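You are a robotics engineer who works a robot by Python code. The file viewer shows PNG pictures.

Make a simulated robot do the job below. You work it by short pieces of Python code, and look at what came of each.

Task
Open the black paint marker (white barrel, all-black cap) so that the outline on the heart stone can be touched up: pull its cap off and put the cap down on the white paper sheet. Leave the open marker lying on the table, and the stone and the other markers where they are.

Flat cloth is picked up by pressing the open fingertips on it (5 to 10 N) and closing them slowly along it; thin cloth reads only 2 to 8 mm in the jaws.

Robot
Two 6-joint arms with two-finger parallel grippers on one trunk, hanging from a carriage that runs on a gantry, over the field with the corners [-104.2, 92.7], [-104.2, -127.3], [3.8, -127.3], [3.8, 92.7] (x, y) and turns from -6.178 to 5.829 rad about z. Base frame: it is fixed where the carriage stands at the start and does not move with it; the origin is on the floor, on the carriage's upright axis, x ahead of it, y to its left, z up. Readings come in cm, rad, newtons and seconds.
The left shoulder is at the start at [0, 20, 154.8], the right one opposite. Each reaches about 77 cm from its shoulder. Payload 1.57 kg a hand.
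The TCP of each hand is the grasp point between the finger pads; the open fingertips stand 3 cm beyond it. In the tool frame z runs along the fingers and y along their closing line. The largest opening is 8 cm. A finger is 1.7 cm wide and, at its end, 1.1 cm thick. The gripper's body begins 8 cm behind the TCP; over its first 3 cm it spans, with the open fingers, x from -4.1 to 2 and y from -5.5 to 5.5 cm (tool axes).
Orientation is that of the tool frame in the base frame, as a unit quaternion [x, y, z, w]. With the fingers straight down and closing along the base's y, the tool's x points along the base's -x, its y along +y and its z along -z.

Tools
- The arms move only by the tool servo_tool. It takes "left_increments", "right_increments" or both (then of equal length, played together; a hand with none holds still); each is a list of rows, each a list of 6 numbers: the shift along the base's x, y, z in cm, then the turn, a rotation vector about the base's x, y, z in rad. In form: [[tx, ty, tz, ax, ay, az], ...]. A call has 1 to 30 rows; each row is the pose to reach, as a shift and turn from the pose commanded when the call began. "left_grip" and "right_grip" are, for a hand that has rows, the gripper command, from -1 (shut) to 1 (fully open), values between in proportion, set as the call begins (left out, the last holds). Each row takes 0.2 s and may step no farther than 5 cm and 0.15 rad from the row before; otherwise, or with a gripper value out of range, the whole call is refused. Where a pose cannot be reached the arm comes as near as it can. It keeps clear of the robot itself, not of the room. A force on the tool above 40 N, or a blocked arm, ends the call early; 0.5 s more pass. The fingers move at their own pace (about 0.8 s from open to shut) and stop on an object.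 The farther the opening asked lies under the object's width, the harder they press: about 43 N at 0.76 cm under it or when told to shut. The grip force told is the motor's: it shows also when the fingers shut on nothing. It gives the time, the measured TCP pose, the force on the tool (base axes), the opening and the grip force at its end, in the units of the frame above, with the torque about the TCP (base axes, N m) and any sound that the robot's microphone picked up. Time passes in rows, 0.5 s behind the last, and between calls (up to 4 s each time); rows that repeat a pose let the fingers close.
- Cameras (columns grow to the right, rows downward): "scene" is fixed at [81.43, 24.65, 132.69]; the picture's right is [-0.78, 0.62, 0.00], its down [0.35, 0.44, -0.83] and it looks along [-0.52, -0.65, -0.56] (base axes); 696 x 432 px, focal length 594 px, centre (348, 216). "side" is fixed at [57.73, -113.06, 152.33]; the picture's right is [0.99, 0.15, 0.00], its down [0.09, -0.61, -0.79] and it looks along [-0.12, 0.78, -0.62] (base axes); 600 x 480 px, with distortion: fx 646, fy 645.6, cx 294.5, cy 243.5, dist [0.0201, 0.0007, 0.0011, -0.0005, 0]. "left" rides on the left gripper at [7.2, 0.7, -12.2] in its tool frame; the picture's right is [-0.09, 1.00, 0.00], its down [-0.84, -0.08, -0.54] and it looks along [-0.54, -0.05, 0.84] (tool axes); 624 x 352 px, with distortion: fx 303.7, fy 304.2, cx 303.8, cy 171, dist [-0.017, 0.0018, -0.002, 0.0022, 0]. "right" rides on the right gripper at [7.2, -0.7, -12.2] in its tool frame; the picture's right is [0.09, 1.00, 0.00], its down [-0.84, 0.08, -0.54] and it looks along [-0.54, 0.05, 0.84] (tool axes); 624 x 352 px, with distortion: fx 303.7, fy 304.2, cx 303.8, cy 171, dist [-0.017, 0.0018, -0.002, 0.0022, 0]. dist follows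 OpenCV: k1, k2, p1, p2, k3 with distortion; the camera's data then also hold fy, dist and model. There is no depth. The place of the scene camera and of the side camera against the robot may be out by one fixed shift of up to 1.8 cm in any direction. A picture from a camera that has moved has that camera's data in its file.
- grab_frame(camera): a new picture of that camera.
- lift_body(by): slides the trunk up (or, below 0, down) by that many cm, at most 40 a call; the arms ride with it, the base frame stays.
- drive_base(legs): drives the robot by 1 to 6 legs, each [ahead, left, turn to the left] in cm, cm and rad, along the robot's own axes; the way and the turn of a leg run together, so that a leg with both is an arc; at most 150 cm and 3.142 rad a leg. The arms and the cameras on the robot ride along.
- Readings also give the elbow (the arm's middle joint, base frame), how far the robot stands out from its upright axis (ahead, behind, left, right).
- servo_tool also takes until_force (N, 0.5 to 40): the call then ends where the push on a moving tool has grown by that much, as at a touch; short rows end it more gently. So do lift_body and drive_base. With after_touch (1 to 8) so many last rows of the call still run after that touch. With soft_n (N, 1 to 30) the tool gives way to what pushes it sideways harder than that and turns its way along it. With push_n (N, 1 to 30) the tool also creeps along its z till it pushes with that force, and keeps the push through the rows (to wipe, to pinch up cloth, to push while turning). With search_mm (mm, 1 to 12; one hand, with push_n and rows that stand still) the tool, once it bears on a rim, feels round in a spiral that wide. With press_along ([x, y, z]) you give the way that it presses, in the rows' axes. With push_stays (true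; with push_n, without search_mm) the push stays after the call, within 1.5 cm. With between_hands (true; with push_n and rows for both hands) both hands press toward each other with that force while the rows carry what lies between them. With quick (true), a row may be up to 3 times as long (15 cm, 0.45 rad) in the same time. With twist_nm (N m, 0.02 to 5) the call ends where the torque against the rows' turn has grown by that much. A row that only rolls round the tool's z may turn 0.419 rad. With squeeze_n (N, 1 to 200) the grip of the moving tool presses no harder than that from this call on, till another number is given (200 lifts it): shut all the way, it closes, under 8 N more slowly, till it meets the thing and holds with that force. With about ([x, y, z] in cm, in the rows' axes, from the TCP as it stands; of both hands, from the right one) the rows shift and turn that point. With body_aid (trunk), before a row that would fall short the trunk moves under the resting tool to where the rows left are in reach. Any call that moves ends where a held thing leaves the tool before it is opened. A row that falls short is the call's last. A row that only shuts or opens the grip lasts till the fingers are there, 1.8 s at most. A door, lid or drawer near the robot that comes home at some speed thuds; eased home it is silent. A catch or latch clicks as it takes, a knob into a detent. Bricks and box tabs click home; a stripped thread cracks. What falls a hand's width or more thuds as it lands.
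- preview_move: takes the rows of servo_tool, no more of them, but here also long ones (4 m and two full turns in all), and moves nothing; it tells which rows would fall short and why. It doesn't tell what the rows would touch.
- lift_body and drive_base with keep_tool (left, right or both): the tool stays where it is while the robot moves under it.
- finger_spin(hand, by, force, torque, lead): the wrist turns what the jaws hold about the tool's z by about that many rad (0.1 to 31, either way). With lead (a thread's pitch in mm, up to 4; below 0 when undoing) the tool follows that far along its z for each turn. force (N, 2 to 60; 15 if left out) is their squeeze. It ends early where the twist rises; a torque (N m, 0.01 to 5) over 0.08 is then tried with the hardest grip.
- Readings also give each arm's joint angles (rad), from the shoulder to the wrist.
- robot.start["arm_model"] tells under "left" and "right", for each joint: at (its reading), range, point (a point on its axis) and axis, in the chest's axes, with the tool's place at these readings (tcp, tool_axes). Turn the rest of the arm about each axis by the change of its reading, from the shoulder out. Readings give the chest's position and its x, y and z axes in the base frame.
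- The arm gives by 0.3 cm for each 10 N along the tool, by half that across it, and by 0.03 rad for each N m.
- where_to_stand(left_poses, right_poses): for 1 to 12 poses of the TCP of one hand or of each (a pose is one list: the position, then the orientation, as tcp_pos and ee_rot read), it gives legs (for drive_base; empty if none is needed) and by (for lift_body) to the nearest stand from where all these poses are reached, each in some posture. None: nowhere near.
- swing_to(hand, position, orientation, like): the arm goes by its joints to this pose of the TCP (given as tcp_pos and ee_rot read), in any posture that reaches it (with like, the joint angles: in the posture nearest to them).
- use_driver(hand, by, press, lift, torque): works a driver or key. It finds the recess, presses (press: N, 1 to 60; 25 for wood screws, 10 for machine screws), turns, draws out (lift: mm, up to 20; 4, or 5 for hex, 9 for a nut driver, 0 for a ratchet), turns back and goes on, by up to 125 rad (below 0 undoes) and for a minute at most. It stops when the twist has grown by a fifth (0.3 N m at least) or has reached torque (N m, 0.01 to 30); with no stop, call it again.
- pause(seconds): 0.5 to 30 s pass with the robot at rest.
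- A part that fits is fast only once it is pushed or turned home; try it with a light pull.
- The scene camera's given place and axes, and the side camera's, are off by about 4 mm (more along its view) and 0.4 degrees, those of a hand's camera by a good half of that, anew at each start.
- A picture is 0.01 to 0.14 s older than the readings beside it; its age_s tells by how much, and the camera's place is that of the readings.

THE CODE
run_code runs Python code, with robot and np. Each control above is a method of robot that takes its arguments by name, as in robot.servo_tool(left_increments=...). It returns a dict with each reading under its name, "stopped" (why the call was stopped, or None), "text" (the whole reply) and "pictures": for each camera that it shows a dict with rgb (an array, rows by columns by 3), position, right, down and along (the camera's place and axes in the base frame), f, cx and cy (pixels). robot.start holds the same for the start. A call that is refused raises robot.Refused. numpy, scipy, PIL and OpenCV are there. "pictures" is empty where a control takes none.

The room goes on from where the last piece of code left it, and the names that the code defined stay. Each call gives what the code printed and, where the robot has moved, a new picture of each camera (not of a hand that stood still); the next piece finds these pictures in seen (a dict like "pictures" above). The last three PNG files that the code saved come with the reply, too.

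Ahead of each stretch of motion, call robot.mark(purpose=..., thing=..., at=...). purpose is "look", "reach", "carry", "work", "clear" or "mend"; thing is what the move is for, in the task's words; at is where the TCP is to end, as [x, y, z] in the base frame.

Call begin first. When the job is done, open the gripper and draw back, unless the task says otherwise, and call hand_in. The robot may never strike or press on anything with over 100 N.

Request:
begin()

```text
The code runs in /workdir/runs/start0.
time: 0.0
left_tcp_pos: [27.37, -3.43, 92.24]
left_ee_rot: [0.0, 1.0, 0.0, 0.0]
left_wrist_force: [-0.7, -0.1, 0.3]
left_torque: [-0.01, 0.03, 0.02]
left_width: 8.03
left_finger_force: 0.1
left_joint angles: [-0.71, 0.716, 0.0, 0.04, 0.0, -0.756, 0.71]
left_elbow: [16.82, 5.51, 134.3]
right_tcp_pos: [29.9, -40.69, 92.36]
right_ee_rot: [0.0, 1.0, 0.0, 0.0]
right_wrist_force: [-0.1, 0.0, -0.1]
right_torque: [-0.01, 0.03, -0.01]
right_width: 8.01
right_finger_force: 0.0
right_joint angles: [0.606, 0.564, 0.0, 0.398, 0.0, -0.96, -0.606]
right_elbow: [15.48, -30.44, 131.02]
trunk travel left (down, up): [-62.7, 0.9]
robot x, y, heading: [0.16, -0.32, -0.002]
stands out: [34.9, 9.4, 28.9, 46.2]
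chest position: [-0.16, -0.02, 154.81]
chest axes: [[1.0, 0.0, 0.0], [0.0, 1.0, 0.0], [0.0, 0.0, 1.0]]
at 0 s; pictures: scene, right, left, side
```

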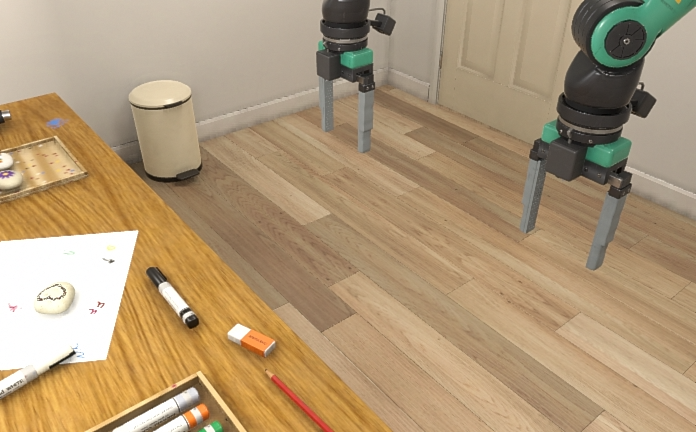

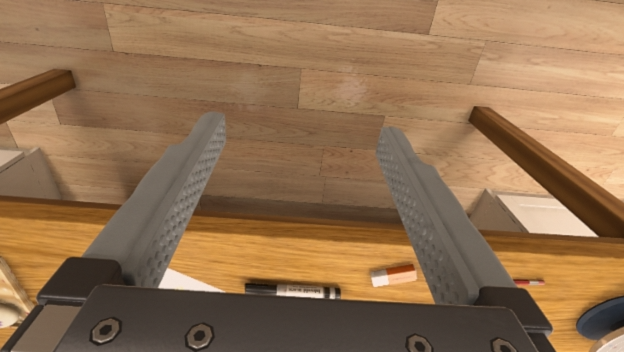

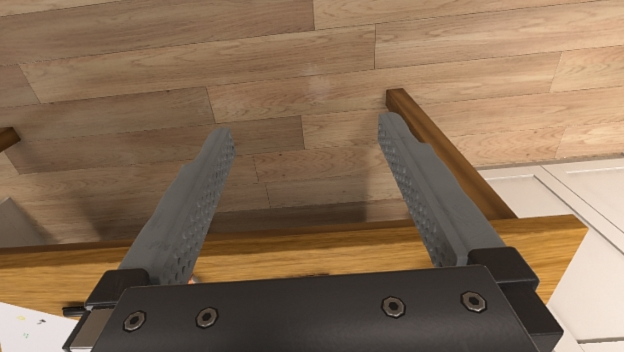

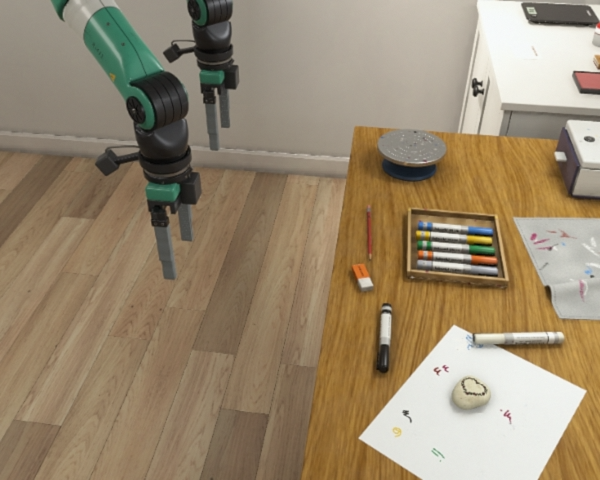

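```python
from PIL import Image
import cv2
S=robot.start
print(S.keys())
P=S['pictures']
for k,p in P.items():
    print(k,{a:(b if a!='rgb' else b.shape) for a,b in p.items()})
print(S['arm_model'])
def crop(p,box,s,name):
    im=Image.fromarray(p['rgb'] if isinstance(p,dict) else p).crop(box)
    im=im.resize((im.width*s,im.height*s),Image.BICUBIC); im.save(name)
crop(P['scene'],(120,245,220,345),9,'a.png')
crop(P['side'],(340,290,430,390),9,'b.png')
crop(P['right'],(220,260,370,320),8,'c.png')
```

```text
dict_keys(['stopped', 'text', 'time', 'left_tcp_pos', 'left_ee_rot', 'left_wrist_force', 'left_torque', 'left_width', 'left_finger_force', 'left_joint angles', 'left_elbow', 'right_tcp_pos', 'right_ee_rot', 'right_wrist_force', 'right_torque', 'right_width', 'right_finger_force', 'right_joint angles', 'right_elbow', 'trunk travel left (down, up)', 'robot x, y, heading', 'stands out', 'chest position', 'chest axes', 'pictures', 'arm_model'])
scene {'position': array([ 81.43,  24.65, 132.69]), 'right': array([-0.7817,  0.6237,  0.    ]), 'down': array([ 0.3484,  0.4367, -0.8294]), 'along': array([-0.5173, -0.6483, -0.5586]), 'f': 593.5, 'cx': 348.0, 'cy': 216.0, 'age_s': 0.04, 'rgb': (432, 696, 3)}
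right {'position': array([ 22.64, -41.28, 104.34]), 'right': array([-9.280e-02,  9.956e-01,  3.000e-04]), 'down': array([0.8363, 0.0778, 0.5427]), 'along': array([ 0.5403,  0.0505, -0.84  ]), 'f': 303.7, 'cx': 303.8, 'cy': 171.0, 'fy': 304.2, 'dist': array([-0.017 ,  0.0018, -0.002 ,  0.0022,  0.    ]), 'model': 'radial', 'age_s': 0.045, 'rgb': (352, 624, 3)}
left {'position': array([ 20.13,  -2.88, 104.27]), 'right': array([ 0.0922,  0.9957, -0.    ]), 'down': array([ 0.8368, -0.0775,  0.542 ]), 'along': array([ 0.5397, -0.05  , -0.8404]), 'f': 303.7, 'cx': 303.8, 'cy': 171.0, 'fy': 304.2, 'dist': array([-0.017 ,  0.0018, -0.002 ,  0.0022,  0.    ]), 'model': 'radial', 'age_s': 0.03, 'rgb': (352, 624, 3)}
side {'position': array([  57.73, -113.06,  152.33]), 'right': array([0.9891, 0.1474, 0.    ]), 'down': array([ 0.0913, -0.6127, -0.785 ]), 'along': array([-0.1158,  0.7765, -0.6194]), 'f': 646.0, 'cx': 294.5, 'cy': 243.5, 'fy': 645.6, 'dist': array([ 0.0201,  0.0007,  0.0011, -0.0005,  0.    ]), 'model': 'radial', 'age_s': 0.045, 'rgb': (480, 600, 3)}
{'left': {'at': [-0.71052, 0.71471, 0.0, 0.03997, 0.0, -0.7559, 0.71052], 'range': [[-1.8675, 1.8675], [-1.15192, 2.16421], [0.0, 0.0], [0.03491, 2.56563], [-2.86234, 2.86234], [-0.95993, 2.00713], [-3.00197, 3.00197]], 'point': [[0.0, 19.96, 9.52], [0.0, 19.96, 0.0], [4.51, 16.07, -6.86], [16.96, 5.36, -20.68], [19.02, 3.59, -28.45], [27.33, -3.55, -40.1], [27.32, -3.55, -47.1]], 'axis': [[0.0, 0.0, 1.0], [-0.6522, -0.7581, 0.0], [0.0, 0.0, 0.0], [-0.6522, -0.7581, 0.0], [-0.5193, 0.4468, 0.7285], [-0.6522, -0.758, 0.0], [0.0009, -0.0008, 1.0]], 'slides': [False, False, False, False, False, False, False], 'tcp': [27.31, -3.54, -62.6], 'tool_axes': [[-1.0, 0.0, 0.0009], [0.0, 1.0, 0.0008], [-0.0009, 0.0008, -1.0]]}, 'right':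 {'at': [0.60615, 0.56287, 0.0, 0.39724, 0.0, -0.95993, -0.60615], 'range': [[-1.8675, 1.8675], [-1.15192, 2.16421], [0.0, 0.0], [0.03491, 2.56563], [-2.86234, 2.86234], [-0.95993, 2.00713], [-3.00197, 3.00197]], 'point': [[0.0, -19.96, 9.52], [0.0, -19.96, 0.0], [3.99, -22.72, -7.68], [15.61, -30.77, -23.83], [19.1, -33.19, -30.88], [29.86, -40.65, -40.05], [29.86, -40.66, -47.05]], 'axis': [[0.0, 0.0, -1.0], [-0.5697, -0.8219, 0.0], [0.0, 0.0, 0.0], [-0.5697, -0.8219, 0.0], [0.6733, -0.4667, -0.5735], [-0.5696, -0.8219, 0.0001], [0.0001, -0.0001, -1.0]], 'slides': [False, False, False, False, False, False, False], 'tcp': [29.86, -40.66, -62.55], 'tool_axes': [[-1.0, -0.0001, -0.0001], [-0.0001, 1.0, -0.0001], [0.0001, -0.0001, -1.0]]}}
at 0 s; pictures: a.png, b.png, c.png
```

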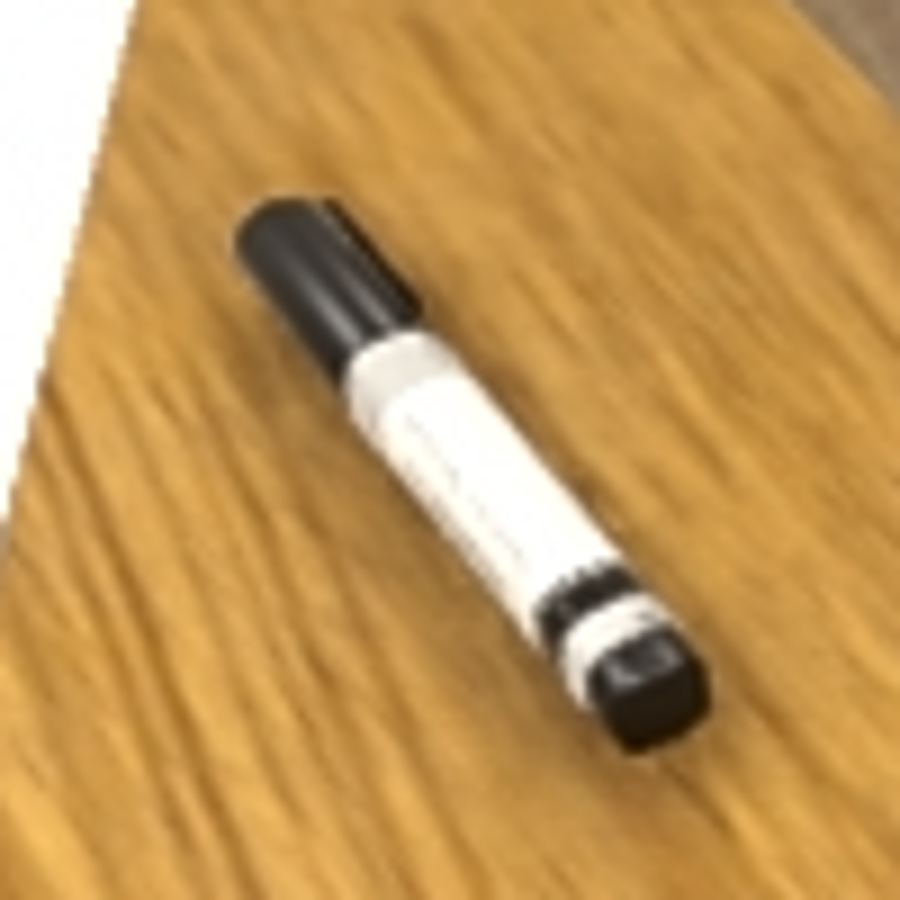

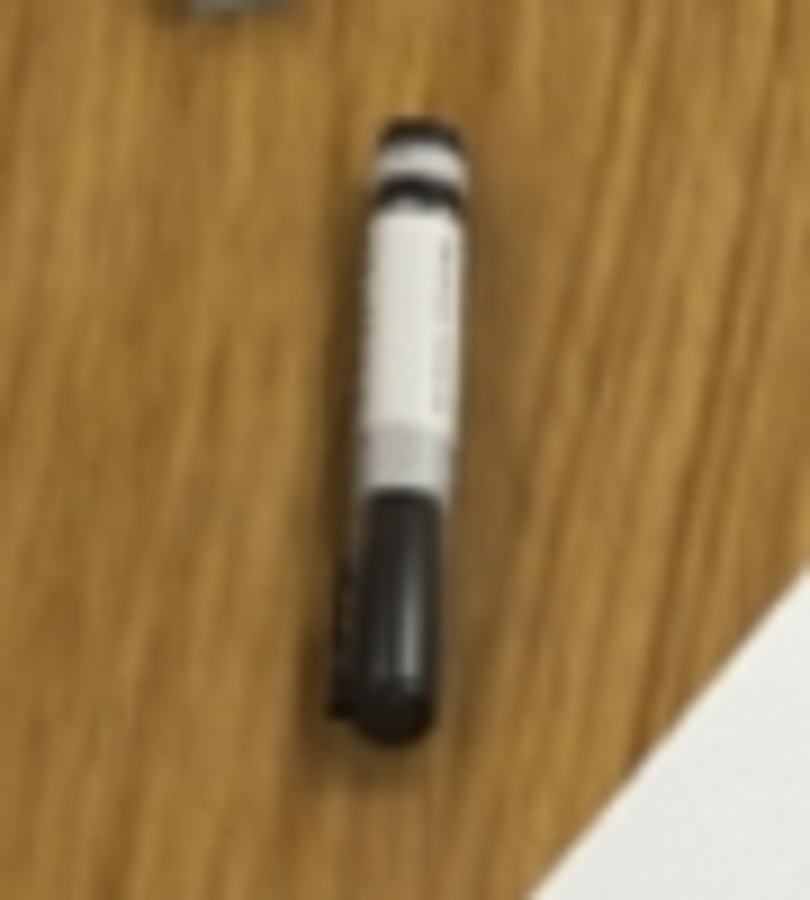

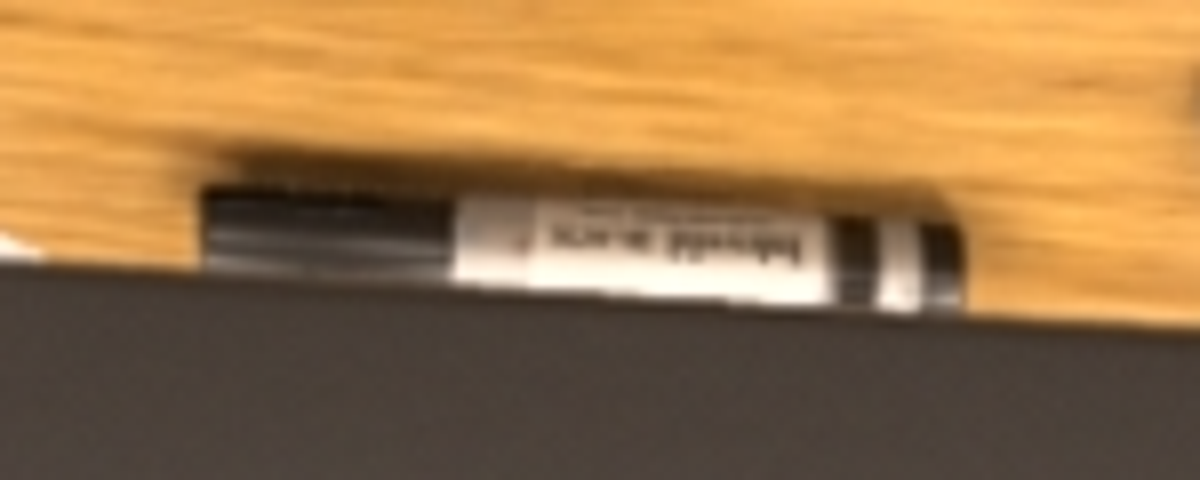

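```python
from scipy.spatial.transform import Rotation as Rot
def Kd(p):
    K=np.array([[p['f'],0,p['cx']],[0,p.get('fy',p['f']),p['cy']],[0,0,1.]])
    return K,np.array(p.get('dist',np.zeros(5)),float)
def ray(p,u,v):
    K,d=Kd(p)
    x,y=cv2.undistortPoints(np.array([[[u,v]]],float),K,d)[0,0]
    r=np.array(p['right'])*x+np.array(p['down'])*y+np.array(p['along'])
    return np.array(p['position'],float),r/np.linalg.norm(r)
def proj(p,X):
    K,d=Kd(p)
    X=np.atleast_2d(np.array(X,float))-p['position']
    c=np.stack([X@p['right'],X@p['down'],X@p['along']],1)
    return cv2.projectPoints(c,np.zeros(3),np.zeros(3),K,d)[0][:,0]
def tri(*obs):
    A=np.zeros((3,3));b=np.zeros(3);R=[]
    for p,u,v in obs:
        o,r=ray(p,u,v);M=np.eye(3)-np.outer(r,r);A+=M;b+=M@o;R.append((o,M))
    X=np.linalg.solve(A,b)
    return X.round(2),[round(float(np.linalg.norm(M@(X-o))),2) for o,M in R]
def onz(p,u,v,z):
    o,r=ray(p,u,v);return (o+r*(z-o[2])/r[2]).round(2)
sc,sd,rr,ll=P['scene'],P['side'],P['right'],P['left']
print('cap end',tri((sc,120+280/9,245+235/9),(sd,340+393/9,290+712/9)))
print('joint top',tri((sc,120+390/9,245+340/9),(sd,340+403/9,290+490/9)))
print('tail',tri((sc,120+660/9,245+700/9),(sd,340+422/9,290+150/9)))
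print('cap end',tri((sc,120+280/9,245+235/9),(sd,340+393/9,290+712/9),(rr,220+202/8,260+250/8)))
print('tail',tri((sc,120+660/9,245+700/9),(sd,340+422/9,290+150/9),(rr,220+965/8,260+280/8)))
print('paper c1',tri((sc,138,231),(sd,359,438)))
print('paper c2',tri((sc,106,359),(sd,455,324)))
print('pencil tip',tri((sc,265,370),(sd,370,261)))
print('eraser',tri((sc,252,338),(sd,362,276)),tri((sc,252,338),(sd,362,276),(rr,394,278)))
print('stone',tri((sc,55,295),(sd,472,390)))
print('right finger tips',tri((sc,327,130),(sd,169,278)),tri((sc,364,151),(sd,186,240)))
print('left finger tips',tri((sc,527,232),(sd,214,149)),tri((sc,594,268),(sd,225,127)))
crop(sc,(0,180,348,432),3,'a.png')
crop(sd,(300,180,600,480),3,'b.png')
crop(sd,(40,0,280,300),3,'c.png')
```

```text
cap end (array([ 61.55, -46.85,  76.9 ]), [0.08, 0.08])
joint top (array([ 61.49, -42.41,  77.57]), [0.08, 0.08])
tail (array([ 61.55, -33.11,  76.86]), [0.08, 0.08])
cap end (array([ 61.62, -46.51,  76.94]), [0.19, 0.3, 0.33])
tail (array([ 61.54, -32.67,  76.84]), [0.36, 0.28, 0.45])
paper c1 (array([ 58.72, -59.02,  76.17]), [0.09, 0.09])
paper c2 (array([ 72.8 , -34.78,  76.14]), [0.09, 0.09])
pencil tip (array([ 58.12, -20.77,  76.2 ]), [0.12, 0.12])
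eraser (array([ 56.89, -25.88,  76.82]), [0.07, 0.07]) (array([ 56.89, -25.67,  76.87]), [0.18, 0.16, 0.23])
stone (array([ 74.33, -49.39,  77.52]), [0.09, 0.09])
right finger tips (array([ 29.36, -46.08,  90.42]), [0.01, 0.01]) (array([ 29.23, -36.89,  90.3 ]), [0.03, 0.03])
left finger tips (array([26.61, -8.36, 89.96]), [0.07, 0.07]) (array([26.52,  0.83, 89.9 ]), [0.03, 0.03])
at 0 s; pictures: a.png, b.png, c.png
```

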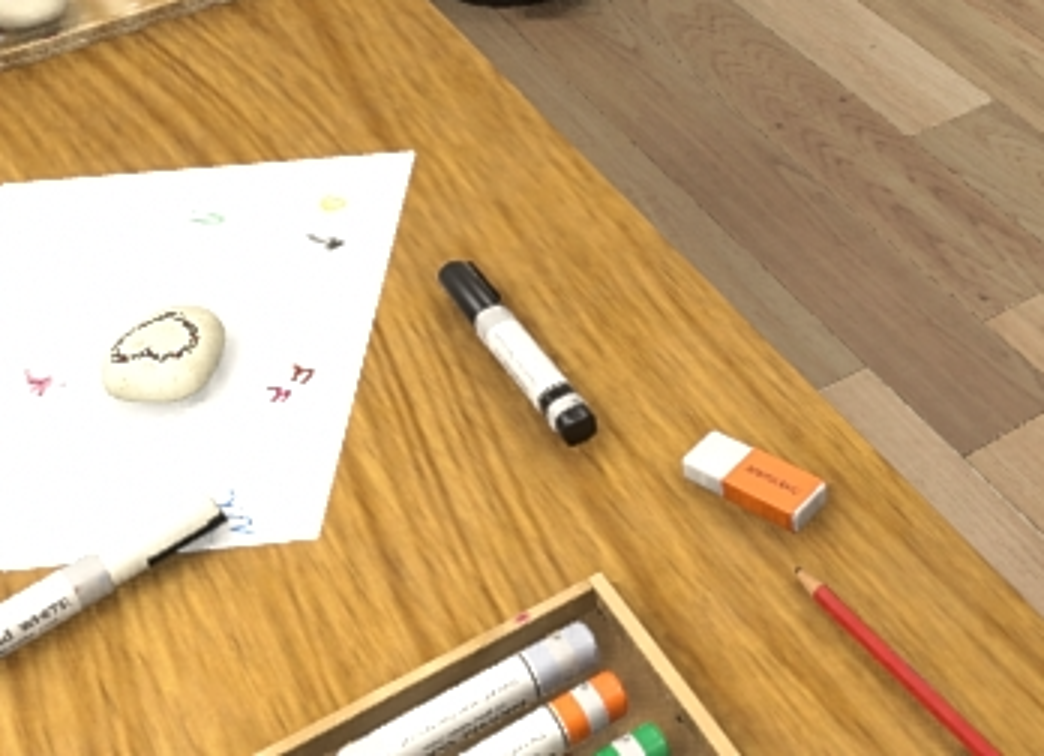

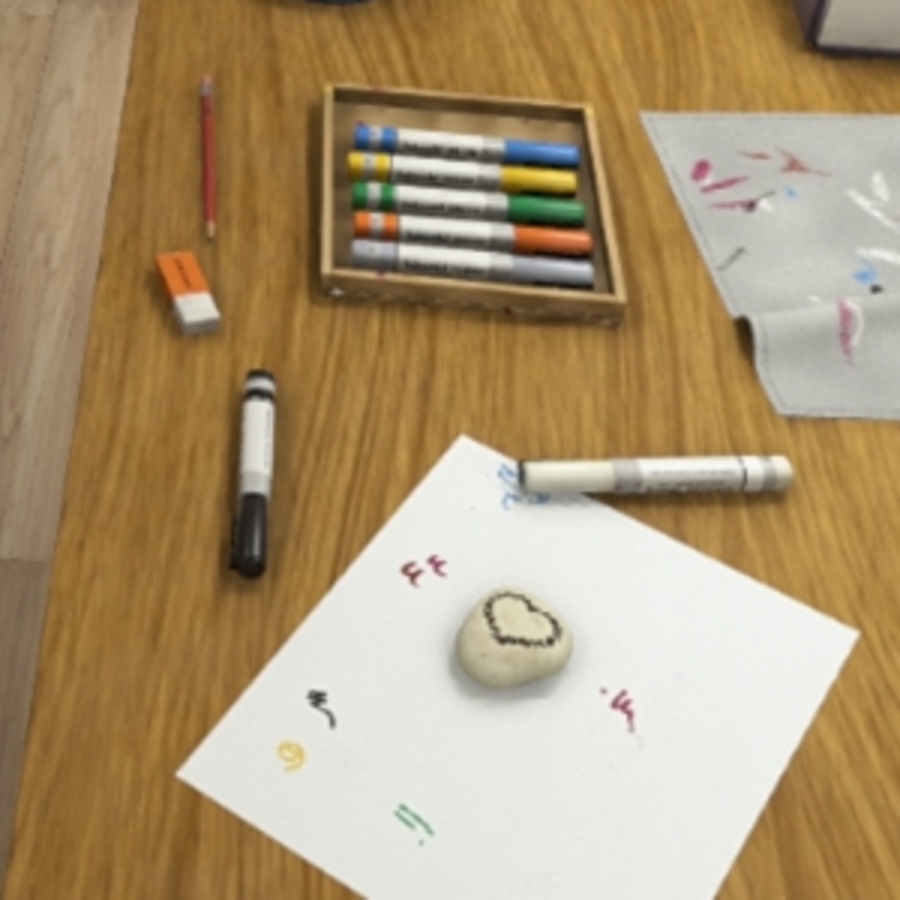

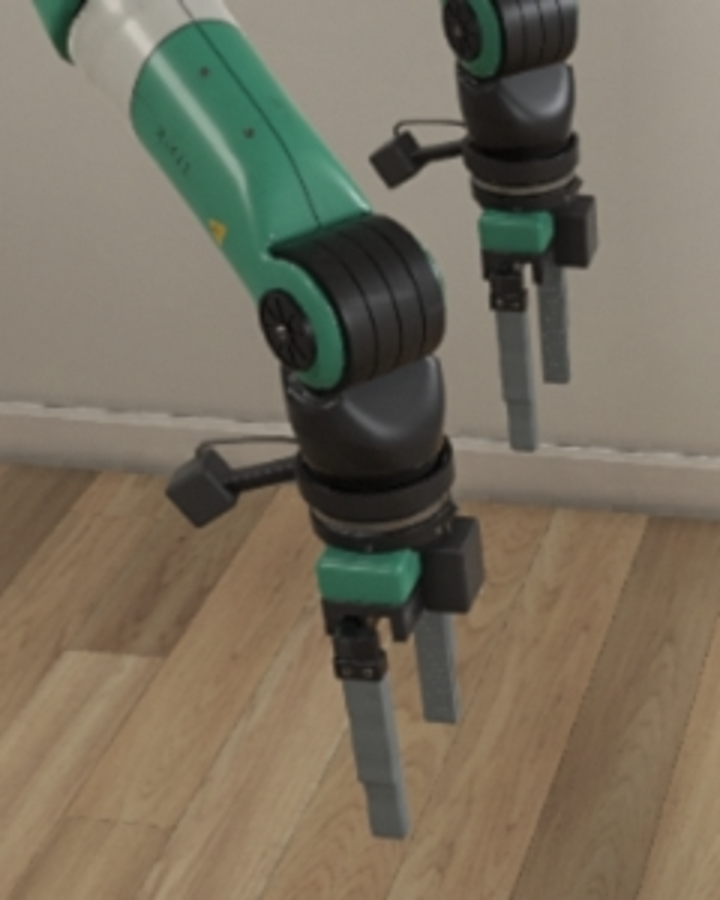

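```python
from scipy.optimize import least_squares
AM=S['arm_model']
def fk(side,q,full=False):
    m=AM[side];R=np.eye(3);t=np.zeros(3);pts=[]
    for i in range(7):
        ax=np.array(m['axis'][i],float);p=np.array(m['point'][i],float)
        pts.append(R@p+t)
        if np.linalg.norm(ax)<.5: continue
        Ri=Rot.from_rotvec(ax/np.linalg.norm(ax)*(q[i]-m['at'][i])).as_matrix()
        t=R@(p-Ri@p)+t;R=R@Ri
    T=np.array(m['tool_axes']).T
    out=(R@np.array(m['tcp'])+t,R@T)
    return out+(np.array(pts),) if full else out
def chest(st): # x,y,heading,z
    return np.array([st[0],st[1],st[3]]),Rot.from_euler('z',st[2]).as_matrix()
IDX=[0,1,3,4,5,6]
def ik(side,st,p,R,q0):
    c,C=chest(st);pl=C.T@(np.array(p)-c);Rl=C.T@R
    rg=np.array(AM[side]['range'])[IDX]
    def f(x):
        q=np.zeros(7);q[IDX]=x;a,B=fk(side,q)
        return np.r_[a-pl,30*Rot.from_matrix(B@Rl.T).as_rotvec()]
    x0=np.clip(np.array(q0,float)[IDX],rg[:,0]+1e-3,rg[:,1]-1e-3)
    r=least_squares(f,x0,bounds=(rg[:,0],rg[:,1]))
    q=np.zeros(7);q[IDX]=r.x
    return q.round(3),round(float(np.linalg.norm(r.fun)),2)
def unit(v): v=np.array(v,float);return v/np.linalg.norm(v)
def toolR(d,alpha,phi=0,cam_up=False):
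    # d: horizontal direction the fingers lean to; phi: roll about d
    d=unit(d);z=np.cos(alpha)*np.array([0,0,-1.])+np.sin(alpha)*d
    x=-(np.cos(alpha)*d+np.sin(alpha)*np.array([0,0,1.]))
    if cam_up:x=-x
    return Rot.from_rotvec(d*phi).as_matrix()@np.stack([x,np.cross(z,x),z],1)
rad=np.radians
print('cam block R',tri((sc,384,24),(sd,107,162)),'L',tri((sc,644,102),(sd,172,53)))
print('box R',tri((sc,329,65),(sd,191,188)),'L',tri((sc,566,160),(sd,232,77)))
sh=np.array([.7,.55,-.85])
for n,(u,v) in dict(edge1=(303,470),edge2=(353,130),paper3=(586,391),tray1=(407,278),tray2=(507,287),er1=(361,291),er2=(373,290),wm=(473,340)).items(): print(n,onz(sd,u,v,76.15)+sh)
for h in (-18,-21,-24):
  for zc in (104,108,112):
    st=(3.6,-39.5,rad(h),zc)
    print('h',h,'z',zc)
    for al in (35,):
      for cu in (False,True):
        R=toolR([0,-1,0],rad(al),rad(4),cu);g=np.array([62.2,-36.3,76.1])
        print('  L',al,cu,R[:,2].round(2),[ik('left',st,g-2.2*R[:,2],R,[0,1,0,.8,r5,1.4,1.5*s]) for r5 in (-2.3,2.3) for s in (1,-1) if ik('left',st,g-2.2*R[:,2],R,[0,1,0,.8,r5,1.4,1.5*s])[1]<1][:1])
    for al in (50,55):
        R=toolR([1,0,0],rad(al));g=np.array([66.5,-56.7,76.1])
        print('  R',al,ik('right',st,g-2.4*R[:,2],R,[0,1,0,.8,0,-.6,0]))
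```

```text
cam block R (array([ 21.44, -42.03, 106.86]), [0.12, 0.12]) L (array([ 18.44,  -2.71, 106.54]), [0.32, 0.32])
box R (array([ 32.48, -41.21, 103.23]), [0.16, 0.16]) L (array([ 29.78,  -3.82, 102.92]), [0.12, 0.12])
edge1 [ 52.39 -64.42  75.3 ]
edge2 [51.74 29.52 75.3 ]
paper3 [ 91.77 -45.31  75.3 ]
tray1 [ 65.48 -23.87  75.3 ]
tray2 [ 82.81 -23.67  75.3 ]
er1 [ 57.61 -28.51  75.3 ]
er2 [ 59.66 -27.94  75.3 ]
wm [ 76.08 -37.43  75.3 ]
h -18 z 104
  L 35 False [ 0.06 -0.57 -0.82] [(array([ 0.283,  1.038,  0.   ,  0.877, -2.518,  1.777,  1.755]), 0.0)]
  L 35 True [ 0.06 -0.57 -0.82] [(array([ 0.282,  1.038,  0.   ,  0.878, -2.518,  1.778, -1.386]), 0.0)]
  R 50 (array([-0.35 ,  0.95 ,  0.   ,  0.884, -0.033, -0.96 ,  0.042]), 0.18)
  R 55 (array([-0.351,  0.865,  0.   ,  0.995, -0.038, -0.9  ,  0.045]), 0.0)
h -18 z 108
  L 35 False [ 0.06 -0.57 -0.82] [(array([ 0.283,  1.005,  0.   ,  0.779, -2.53 ,  1.67 ,  1.678]), 0.0)]
  L 35 True [ 0.06 -0.57 -0.82] [(array([ 0.282,  1.005,  0.   ,  0.779, -2.53 ,  1.67 , -1.463]), 0.0)]
  R 50 (array([-0.35 ,  0.931,  0.   ,  0.761, -0.037, -0.82 ,  0.049]), 0.0)
  R 55 (array([-0.351,  0.85 ,  0.   ,  0.856, -0.044, -0.747,  0.054]), 0.0)
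h -18 z 112
  L 35 False [ 0.06 -0.57 -0.82] [(array([ 0.283,  1.01 ,  0.   ,  0.599, -2.533,  1.527,  1.579]), 0.0)]
  L 35 True [ 0.06 -0.57 -0.82] [(array([ 0.282,  1.009,  0.   ,  0.601, -2.533,  1.528, -1.562]), 0.0)]
  R 50 (array([-0.35 ,  0.978,  0.   ,  0.489, -0.049, -0.596,  0.063]), 0.0)
  R 55 (array([-0.351,  0.88 ,  0.   ,  0.625, -0.058, -0.546,  0.071]), 0.0)
h -21 z 104
  L 35 False [ 0.06 -0.57 -0.82] [(array([ 0.341,  0.987,  0.   ,  0.988, -2.509,  1.829,  1.787]), 0.0)]
  L 35 True [ 0.06 -0.57 -0.82] [(array([ 0.341,  0.987,  0.   ,  0.988, -2.508,  1.829, -1.355]), 0.0)]
  R 50 (array([-0.395,  1.001,  0.   ,  0.779, -0.027, -0.908,  0.035]), 0.0)
  R 55 (array([-0.395,  0.915,  0.   ,  0.891, -0.032, -0.846,  0.038]), 0.0)
h -21 z 108
  L 35 False [ 0.06 -0.57 -0.82] [(array([ 0.341,  0.947,  0.   ,  0.904, -2.524,  1.728,  1.712]), 0.0)]
  L 35 True [ 0.06 -0.57 -0.82] [(array([ 0.341,  0.946,  0.   ,  0.904, -2.524,  1.728, -1.429]), 0.0)]
  R 50 (array([-0.395,  1.007,  0.   ,  0.597, -0.032, -0.732,  0.042]), 0.0)
  R 55 (array([-0.395,  0.912,  0.   ,  0.727, -0.038, -0.68 ,  0.046]), 0.0)
h -21 z 112
  L 35 False [ 0.06 -0.57 -0.82] [(array([ 0.341,  0.932,  0.   ,  0.766, -2.532,  1.603,  1.624]), 0.0)]
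  L 35 True [ 0.06 -0.57 -0.82] [(array([ 0.341,  0.931,  0.   ,  0.767, -2.532,  1.604, -1.517]), 0.0)]
  R 50 (array([-0.395,  1.087,  0.   ,  0.251, -0.048, -0.463,  0.061]), 0.51)
  R 55 (array([-0.395,  1.018,  0.   ,  0.326, -0.063, -0.384,  0.075]), 0.0)
h -24 z 104
  L 35 False [ 0.06 -0.57 -0.82] [(array([ 0.401,  0.944,  0.   ,  1.082, -2.498,  1.874,  1.813]), 0.0)]
  L 35 True [ 0.06 -0.57 -0.82] [(array([ 0.401,  0.944,  0.   ,  1.083, -2.498,  1.875, -1.329]), 0.0)]
  R 50 (array([-0.439,  1.073,  0.   ,  0.622, -0.021, -0.823,  0.027]), 0.0)
  R 55 (array([-0.439,  0.972,  0.   ,  0.77 , -0.024, -0.782,  0.029]), 0.0)
h -24 z 108
  L 35 False [ 0.06 -0.57 -0.82] [(array([ 0.401,  0.898,  0.   ,  1.007, -2.517,  1.776,  1.738]), 0.0)]
  L 35 True [ 0.06 -0.57 -0.82] [(array([ 0.401,  0.898,  0.   ,  1.007, -2.517,  1.777, -1.403]), 0.0)]
  R 50 (array([-0.439,  1.164,  0.   ,  0.251, -0.03 , -0.541,  0.038]), 0.11)
  R 55 (array([-0.439,  0.994,  0.   ,  0.553, -0.03 , -0.587,  0.037]), 0.0)
h -24 z 112
  L 35 False [ 0.06 -0.57 -0.82] [(array([ 0.401,  0.873,  0.   ,  0.888, -2.529,  1.66 ,  1.654]), 0.0)]
  L 35 True [ 0.06 -0.57 -0.82] [(array([ 0.401,  0.873,  0.   ,  0.889, -2.529,  1.66 , -1.487]), 0.0)]
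  R 50 (array([-0.439,  1.091,  0.   ,  0.251, -0.033, -0.459,  0.042]), 1.38)
  R 55 (array([-0.439,  1.056,  0.   ,  0.251, -0.049, -0.343,  0.057]), 0.83)
at 0 s; pictures: none, as the robot has not moved
```

```python
qL0=[0.32,1.0,0,.78,-2.53,1.67,1.68]; qR0=[-.35,.93,0,.76,0,-.8,0]
for y0 in (-39.5,-42):
  st=(3.6,y0,rad(-20),107)
  R=toolR([0,-1,0],rad(35),rad(2));g=np.array([62.2,-36.3,76.1])
  print('y0',y0,'pick',ik('left',st,g-2.6*R[:,2],R,qL0))
  for al in (45,50):
    R=toolR([1,0.07,0],rad(al));g=np.array([66.5,-56.7,76.1])
    print(' place',al,ik('right',st,g-2.6*R[:,2],R,qR0))
  for yaw in (-15,-25):
    a=Rot.from_euler('z',rad(yaw)).apply([0,-1,0])
    for gl in ([61,-36,84],[61,-36,88]):
      gl=np.array(gl,float);RL=toolR(a,rad(35),rad(2))
      print(' yaw',yaw,gl,'L',ik('left',st,gl-2.6*RL[:,2],RL,qL0))
      for ph in (60,75,90):
        RR=toolR(-a,rad(48),rad(-ph));gr=gl+8*a
        print('     ph',ph,RR[:,2].round(2),ik('right',st,gr-2.4*RR[:,2],RR,qR0))
st=(3.6,-41,rad(-20),107)
R=toolR([0,-1,0],rad(35),rad(2));g=np.array([62.2,-36.3,76.1])
q1,_=ik('left',st,g-2.6*R[:,2]+[0,1.5,7],R,qL0);q0=np.array(S['left_joint angles'])
A,B=fk('left',q0)[0],fk('left',q1)[0]
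for t in np.linspace(0,1,11):
    p=fk('left',q0+(q1-q0)*t)[0];u=unit(B-A)
    print(p.round(1),np.linalg.norm(np.cross(p-A,u)).round(1))
```

```text
y0 -39.5 pick (array([ 0.326,  1.014,  0.   ,  0.816, -2.521,  1.741,  1.719]), 0.0)
 place 45 (array([-0.355,  1.087,  0.   ,  0.54 ,  0.06 , -0.843, -0.085]), 0.0)
 place 50 (array([-0.353,  0.965,  0.   ,  0.735,  0.068, -0.83 , -0.088]), 0.0)
 yaw -15 [ 61. -36.  84.] L (array([ 0.327,  1.29 ,  0.   ,  0.537, -2.506,  1.888,  1.505]), 0.0)
     ph 60 [ 0.75  0.57 -0.33] (array([-0.366,  0.641,  0.   ,  1.358,  0.736, -0.96 , -1.868]), 0.97)
     ph 75 [ 0.82  0.55 -0.17] (array([-0.369,  0.551,  0.   ,  1.39 ,  0.86 , -0.783, -2.174]), 0.0)
     ph 90 [ 0.84  0.54 -0.  ] (array([-0.372,  0.507,  0.   ,  1.284, -1.91 ,  0.59 ,  0.401]), 0.0)
 yaw -15 [ 61. -36.  88.] L (array([ 0.327,  1.361,  0.   ,  0.545, -2.489,  1.952,  1.556]), 0.0)
     ph 60 [ 0.75  0.57 -0.33] (array([-0.379,  0.68 ,  0.   ,  1.386,  0.707, -0.96 , -1.811]), 2.75)
     ph 75 [ 0.82  0.55 -0.17] (array([-0.369,  0.592,  0.   ,  1.489,  0.766, -0.88 , -2.035]), 0.0)
     ph 90 [ 0.84  0.54 -0.  ] (array([-0.372,  0.529,  0.   ,  1.414, -2.104,  0.656,  0.64 ]), 0.0)
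 yaw -25 [ 61. -36.  84.] L (array([ 0.316,  1.418,  0.   ,  0.251, -2.548,  1.823,  1.272]), 1.51)
     ph 60 [ 0.84  0.43 -0.33] (array([-0.457,  0.54 ,  0.   ,  1.585,  0.422, -0.96 , -1.544]), 0.05)
     ph 75 [ 0.9   0.4  -0.17] (array([-0.479,  0.448,  0.   ,  1.571,  0.46 , -0.682, -1.793]), 0.0)
     ph 90 [ 0.92  0.39 -0.  ] (array([-0.487,  0.398,  0.   ,  1.467, -2.392,  0.392,  0.86 ]), 0.0)
 yaw -25 [ 61. -36.  88.] L (array([ 0.317,  1.49 ,  0.   ,  0.251, -2.535,  1.884,  1.315]), 1.49)
     ph 60 [ 0.84  0.43 -0.33] (array([-0.466,  0.58 ,  0.   ,  1.603,  0.405, -0.96 , -1.512]), 2.01)
     ph 75 [ 0.9   0.4  -0.17] (array([-0.479,  0.497,  0.   ,  1.665,  0.396, -0.813, -1.705]), 0.0)
     ph 90 [ 0.92  0.39 -0.  ] (array([-0.487,  0.429,  0.   ,  1.589,  0.557, -0.514, -2.068]), 0.0)
y0 -42 pick (array([ 0.375,  1.015,  0.   ,  0.815, -2.516,  1.769,  1.68 ]), 0.0)
 place 45 (array([-0.403,  1.096,  0.   ,  0.52 ,  0.015, -0.831, -0.021]), 0.0)
 place 50 (array([-0.403,  0.97 ,  0.   ,  0.724,  0.017, -0.822, -0.022]), 0.0)
 yaw -15 [ 61. -36.  84.] L (array([ 0.374,  1.291,  0.   ,  0.535, -2.507,  1.915,  1.466]), 0.0)
     ph 60 [ 0.75  0.57 -0.33] (array([-0.418,  0.648,  0.   ,  1.371,  0.677, -0.96 , -1.807]), 0.33)
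     ph 75 [ 0.82  0.55 -0.17] (array([-0.428,  0.555,  0.   ,  1.382,  0.802, -0.739, -2.124]), 0.0)
     ph 90 [ 0.84  0.54 -0.  ] (array([-0.433,  0.512,  0.   ,  1.275, -1.95 ,  0.534,  0.433]), 0.0)
 yaw -15 [ 61. -36.  88.] L (array([ 0.374,  1.361,  0.   ,  0.544, -2.488,  1.978,  1.518]), 0.0)
     ph 60 [ 0.75  0.57 -0.33] (array([-0.43 ,  0.689,  0.   ,  1.393,  0.651, -0.96 , -1.756]), 2.14)
     ph 75 [ 0.82  0.55 -0.17] (array([-0.428,  0.596,  0.   ,  1.482,  0.706, -0.843, -1.988]), 0.0)
     ph 90 [ 0.84  0.54 -0.  ] (array([-0.433,  0.534,  0.   ,  1.406, -2.162,  0.606,  0.685]), 0.0)
 yaw -25 [ 61. -36.  84.] L (array([ 0.361,  1.419,  0.   ,  0.251, -2.555,  1.849,  1.234]), 1.49)
     ph 60 [ 0.84  0.43 -0.33] (array([-0.518,  0.551,  0.   ,  1.567,  0.357, -0.935, -1.487]), 0.0)
     ph 75 [ 0.9   0.4  -0.17] (array([-0.543,  0.461,  0.   ,  1.548,  0.371, -0.651, -1.714]), 0.0)
     ph 90 [ 0.92  0.39 -0.  ] (array([-0.551,  0.413,  0.   ,  1.443,  0.622, -0.346, -2.164]), 0.0)
 yaw -25 [ 61. -36.  88.] L (array([ 0.361,  1.491,  0.   ,  0.251, -2.541,  1.909,  1.276]), 1.47)
     ph 60 [ 0.84  0.43 -0.33] (array([-0.524,  0.596,  0.   ,  1.593,  0.339, -0.96 , -1.456]), 1.58)
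     ph 75 [ 0.9   0.4  -0.17] (array([-0.543,  0.51 ,  0.   ,  1.643,  0.316, -0.785, -1.641]), 0.0)
     ph 90 [ 0.92  0.39 -0.  ] (array([-0.551,  0.443,  0.   ,  1.565,  0.444, -0.478, -1.971]), 0.0)
[ 27.4  -3.6 -62.6] 0.0
[ 41.2  -5.1 -57.8] 11.8
[ 52.6  -5.5 -49.5] 20.8
[ 60.3  -5.1 -39.5] 26.6
[ 64.2  -4.1 -30. ] 29.6
[ 64.8  -2.6 -22.8] 30.3
[ 63.6  -0.4 -18.9] 28.9
[ 61.7   3.4 -18.1] 25.1
[ 59.5   9.4 -19.3] 18.8
[ 56.7  17.6 -21.1] 10.2
[ 52.4  27.2 -21.8] 0.0
at 0 s; pictures: none, as the robot has not moved
```

```python
robot.mark(purpose="reach",thing="black paint marker",at=[62.2,-34.8,78.2])
r=robot.drive_base(legs=[[3.6,-40.5,0],[0,0,-0.349]])
print(r['text'])
```

```text
time: 3.7
left_tcp_pos: [28.04, -52.43, 92.2]
left_ee_rot: [0.17, 0.985, 0.0, 0.0]
left_wrist_force: [-0.6, 0.4, -0.5]
left_torque: [0.01, -0.04, 0.01]
left_width: 8.03
left_finger_force: 0.0
left_joint angles: [-0.71, 0.716, 0.0, 0.04, 0.0, -0.756, 0.71]
left_elbow: [21.13, -40.46, 133.95]
right_tcp_pos: [17.9, -88.48, 92.29]
right_ee_rot: [0.17, 0.985, 0.0, 0.0]
right_wrist_force: [0.1, -0.1, 0.2]
right_torque: [-0.01, 0.0, 0.01]
right_width: 8.01
right_finger_force: 0.0
right_joint angles: [0.606, 0.562, 0.0, 0.398, 0.0, -0.96, -0.607]
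right_elbow: [7.84, -74.23, 131.0]
trunk travel left (down, up): [-62.7, 0.9]
robot x, y, heading: [3.3, -40.11, -0.336]
stands out: [34.9, 9.4, 28.9, 46.2]
chest position: [3.49, -40.13, 154.67]
chest axes: [[0.9424, -0.3346, 0.0], [0.3346, 0.9424, 0.0], [0.0, 0.0, 1.0]]
at 4 s; pictures: scene, right, left, side
```

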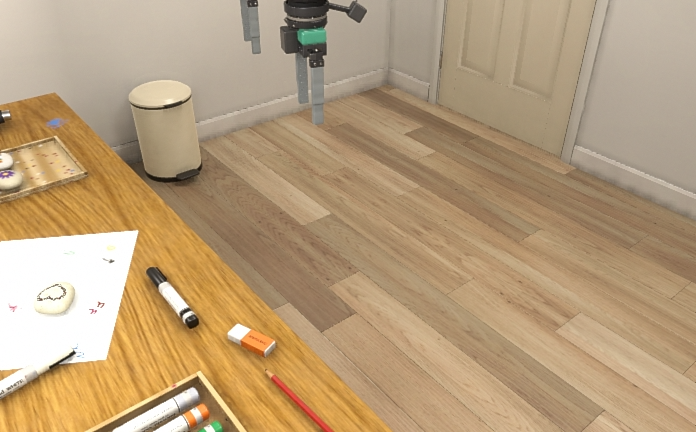

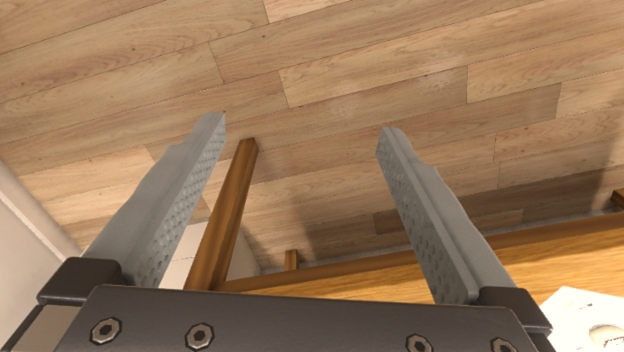

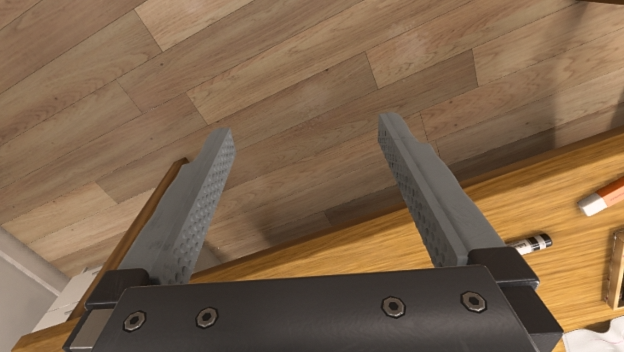

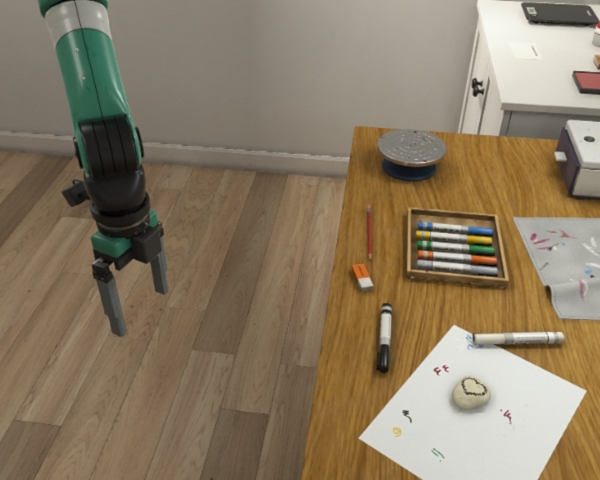

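```python
P1=dict(seen); last=r
print('tail (hand cams)',tri((rr,220+965/8,260+280/8),(P1['left'],550,240)), 'on z76',onz(rr,220+965/8,260+280/8,76.1),onz(P1['left'],550,240,76.1), onz(rr,220+202/8,260+250/8,76.1))
print('paper corner',onz(P1['right'],563,286,75.2))
def pose(r,s): return np.array(r[s+'_tcp_pos'],float),Rot.from_quat(r[s+'_ee_rot']).as_matrix()
def stance(r):
    c=r['chest position'];ax=r['chest axes'][0];return (c[0],c[1],np.arctan2(ax[1],ax[0]),c[2])
st0=stance(r);st=st0[:3]+(107,);dz=st0[3]-107
RL=toolR([0,-1,0],rad(35),rad(2));g=np.array([62.2,-36.3,76.1])
pL=g-2.6*RL[:,2]+[-0.5,2,6]
qL1,e=ik('left',st,pL,RL,qL0);print(pL,qL1,e, ik('left',st,g-2.6*RL[:,2],RL,qL0))
aH=Rot.from_euler('z',rad(-18)).apply([0,-1,0]);gH=np.array([59.5,-36,84.])
RLH=toolR(aH,rad(35),rad(5));print('L hand',ik('left',st,gH-2.6*RLH[:,2],RLH,qL0))
RRH=toolR(-aH,rad(48),rad(-78));pRH=gH+8*aH-2.4*RRH[:,2]
print('R hand',pRH,ik('right',st,pRH,RRH,[-.4,.55,0,1.4,.7,-.75,-2]))
pR=pRH+7*aH
qR1,e=ik('right',st,pR,RRH,[-.4,.55,0,1.4,.7,-.75,-2]);print('R ready',pR,qR1,e)
def world(side,st,q):
    c,C=chest(st);p,R=fk(side,q);return c+C@p,C@R
def jpath(side,q0,q1,n,bulge):
    # wrist joints linear; arm joints solved so that the TCP stays near the straight line
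    A,B=fk(side,q0)[0],fk(side,q1)[0];Q=[]
    rg=np.array(AM[side]['range'])
    for t in np.linspace(0,1,n+1)[1:]:
        q=q0+(q1-q0)*t;pj=fk(side,q)[0];pt=(A+(B-A)*t)*(1-bulge)+pj*bulge
        def f(x):
            qq=q.copy();qq[[0,1,3]]=x;return np.r_[fk(side,qq)[0]-pt,3*(x-q[[0,1,3]])]
        x0=q[[0,1,3]]+[0,-.2,.5]
        q[[0,1,3]]=least_squares(f,x0,bounds=(rg[[0,1,3],0],rg[[0,1,3],1])).x;Q.append(q)
    return np.array(Q)
def rows_from(poses,p0,R0): return [list(map(float,np.r_[p-p0,Rot.from_matrix(R@R0.T).as_rotvec()])) for p,R in poses]
def steps(rows):
    a=np.vstack([np.zeros(6),rows]);return np.linalg.norm(np.diff(a[:,:3],axis=0),axis=1).max().round(2),max((Rot.from_rotvec(a[i+1,3:])*Rot.from_rotvec(a[i,3:]).inv()).magnitude() for i in range(len(rows)))
q0L=np.array(r['left_joint angles']);q0R=np.array(r['right_joint angles'])
n=24
QL=jpath('left',q0L,qL1,n,.6);QR=jpath('right',q0R,qR1,n,.9)
print(QL.round(2))
rowsL=rows_from([world('left',st0,q) for q in QL],*world('left',st0,q0L))
rowsR=rows_from([world('right',st0,q) for q in QR],*world('right',st0,q0R))
print(steps(rowsL),steps(rowsR))
pv=robot.preview_move(left_increments=rowsL,right_increments=rowsR);print(pv['text'])
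```

```text
tail (hand cams) (array([ 61.98, -32.06,  76.02]), [0.36, 0.36]) on z76 [ 62.5  -31.99  76.1 ] [ 61.26 -32.29  76.1 ] [ 62.96 -46.35  76.1 ]
paper corner [ 59.41 -57.94  75.2 ]
[ 61.62567122 -32.80870127  84.2284979 ] [ 0.369  1.072  0.     0.947 -2.484  1.922  1.796] 0.0 (array([ 0.33 ,  1.03 ,  0.   ,  0.782, -2.522,  1.733,  1.699]), 0.0)
L hand (array([ 0.333,  1.168,  0.   ,  0.811, -2.465,  2.004,  1.523]), 0.0)
R hand [ 54.98277856 -44.81929648  84.33388818] (array([-0.412,  0.45 ,  0.   ,  1.529,  0.745, -0.711, -2.094]), 0.0)
R ready [ 52.8196596  -51.4766921   84.33388818] [-0.236  0.384  0.     1.641  0.896 -0.859 -2.202] 0.0
[[-0.68  0.73  0.    0.03 -0.1  -0.64  0.76]
 [-0.64  0.22  0.    0.91 -0.21 -0.53  0.8 ]
 [-0.6   0.23  0.    0.93 -0.31 -0.42  0.85]
 [-0.55  0.24  0.    0.94 -0.41 -0.31  0.89]
 [-0.5   0.25  0.    0.96 -0.52 -0.2   0.94]
 [-0.45  0.26  0.    0.97 -0.62 -0.09  0.98]
 [-0.39  0.28  0.    0.98 -0.72  0.03  1.03]
 [-0.34  0.3   0.    0.99 -0.83  0.14  1.07]
 [-0.28  0.31  0.    1.01 -0.93  0.25  1.12]
 [-0.22  0.34  0.    1.03 -1.03  0.36  1.16]
 [-0.16  0.36  0.    1.04 -1.14  0.47  1.21]
 [-0.1   0.38  0.    1.06 -1.24  0.58  1.25]
 [-0.04  0.41  0.    1.09 -1.35  0.69  1.3 ]
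 [ 0.01  0.45  0.    1.11 -1.45  0.81  1.34]
 [ 0.07  0.48  0.    1.13 -1.55  0.92  1.39]
 [ 0.12  0.52  0.    1.16 -1.66  1.03  1.43]
 [ 0.17  0.56  0.    1.18 -1.76  1.14  1.48]
 [ 0.21  0.61  0.    1.2  -1.86  1.25  1.52]
 [ 0.25  0.66  0.    1.21 -1.97  1.36  1.57]
 [ 0.28  0.72  0.    1.22 -2.07  1.48  1.62]
 [ 0.31  0.78  0.    1.21 -2.17  1.59  1.66]
 [ 0.33  0.86  0.    1.16 -2.28  1.7   1.71]
 [ 0.35  1.09  0.    0.8  -2.38  1.81  1.75]
 [ 0.37  1.07  0.    0.95 -2.48  1.92  1.8 ]]
(np.float64(4.41), 0.4863725560107122) (np.float64(3.19), 0.18094059355575745)
left hand would fall short: row 2, 3, 4, 5, 6, 7, 8, 9, 10, 11, 12, 13, 14, 15, 16, 17, 18, 19, 20, 21, 22, 23, 24 (row 2: joint 3 at its end (1 is at the shoulder); short by 4.3 cm and 0.489 rad; another posture of the arm reaches the last pose; with body_aid the robot looks for a place from which the rows are in reach)
at 4 s; pictures: scene, side
```

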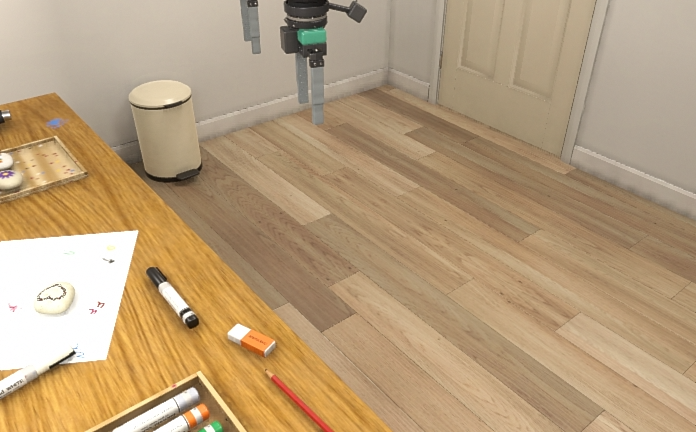

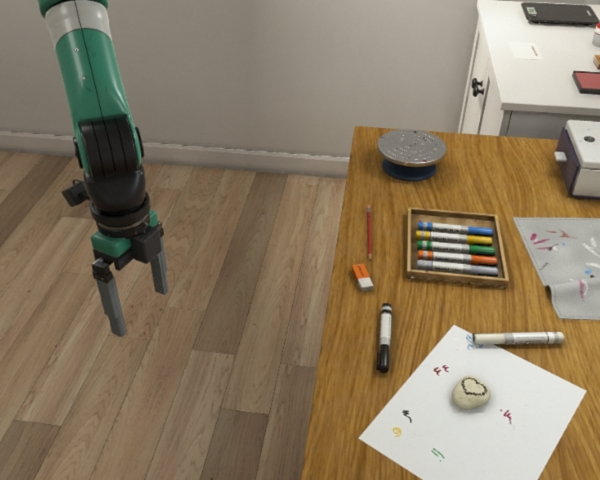

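```python
RL=toolR([0,-1,0],rad(35),rad(3))
pL=np.array([61.6,-33.2,84.0]);qL1,e=ik('left',st,pL,RL,qL0);print(qL1,e)
tgt=(pL+[0,0,dz]).round(2).tolist()
robot.mark(purpose="reach",thing="black paint marker's barrel",at=tgt)
try:
    r=robot.swing_to(hand='left',position=tgt,orientation=Rot.from_matrix(RL).as_quat().tolist(),like=qL1.tolist());last=r
    print(r['text'])
except robot.Refused as ex: print('refused',ex)
```

```text
[ 0.362  1.051  0.     0.983 -2.485  1.916  1.801] 0.0
time: 7.5
left_tcp_pos: [61.66, -33.08, 131.62]
left_ee_rot: [0.68, 0.668, -0.196, 0.231]
left_wrist_force: [-0.7, 0.4, -0.2]
left_torque: [-0.01, 0.01, 0.02]
left_width: 8.03
left_finger_force: 0.1
left_joint angles: [0.361, 1.051, 0.0, 0.979, -2.484, 1.911, 1.798]
left_elbow: [37.97, -20.7, 142.72]
right_tcp_pos: [17.89, -88.48, 92.29]
right_ee_rot: [0.17, 0.985, 0.0, 0.0]
right_wrist_force: [0.5, -0.1, -0.1]
right_torque: [0.02, -0.01, -0.04]
right_width: 8.01
right_finger_force: 0.0
right_joint angles: [0.606, 0.56, 0.0, 0.401, 0.0, -0.963, -0.606]
right_elbow: [7.84, -74.28, 130.67]
trunk travel left (down, up): [-62.7, 0.9]
robot x, y, heading: [3.3, -40.11, -0.338]
stands out: [58.2, 9.4, 43.0, 46.2]
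chest position: [3.49, -40.13, 154.66]
chest axes: [[0.9423, -0.3349, 0.0], [0.3349, 0.9423, 0.0], [0.0, 0.0, 1.0]]
at 8 s; pictures: scene, left, side
```

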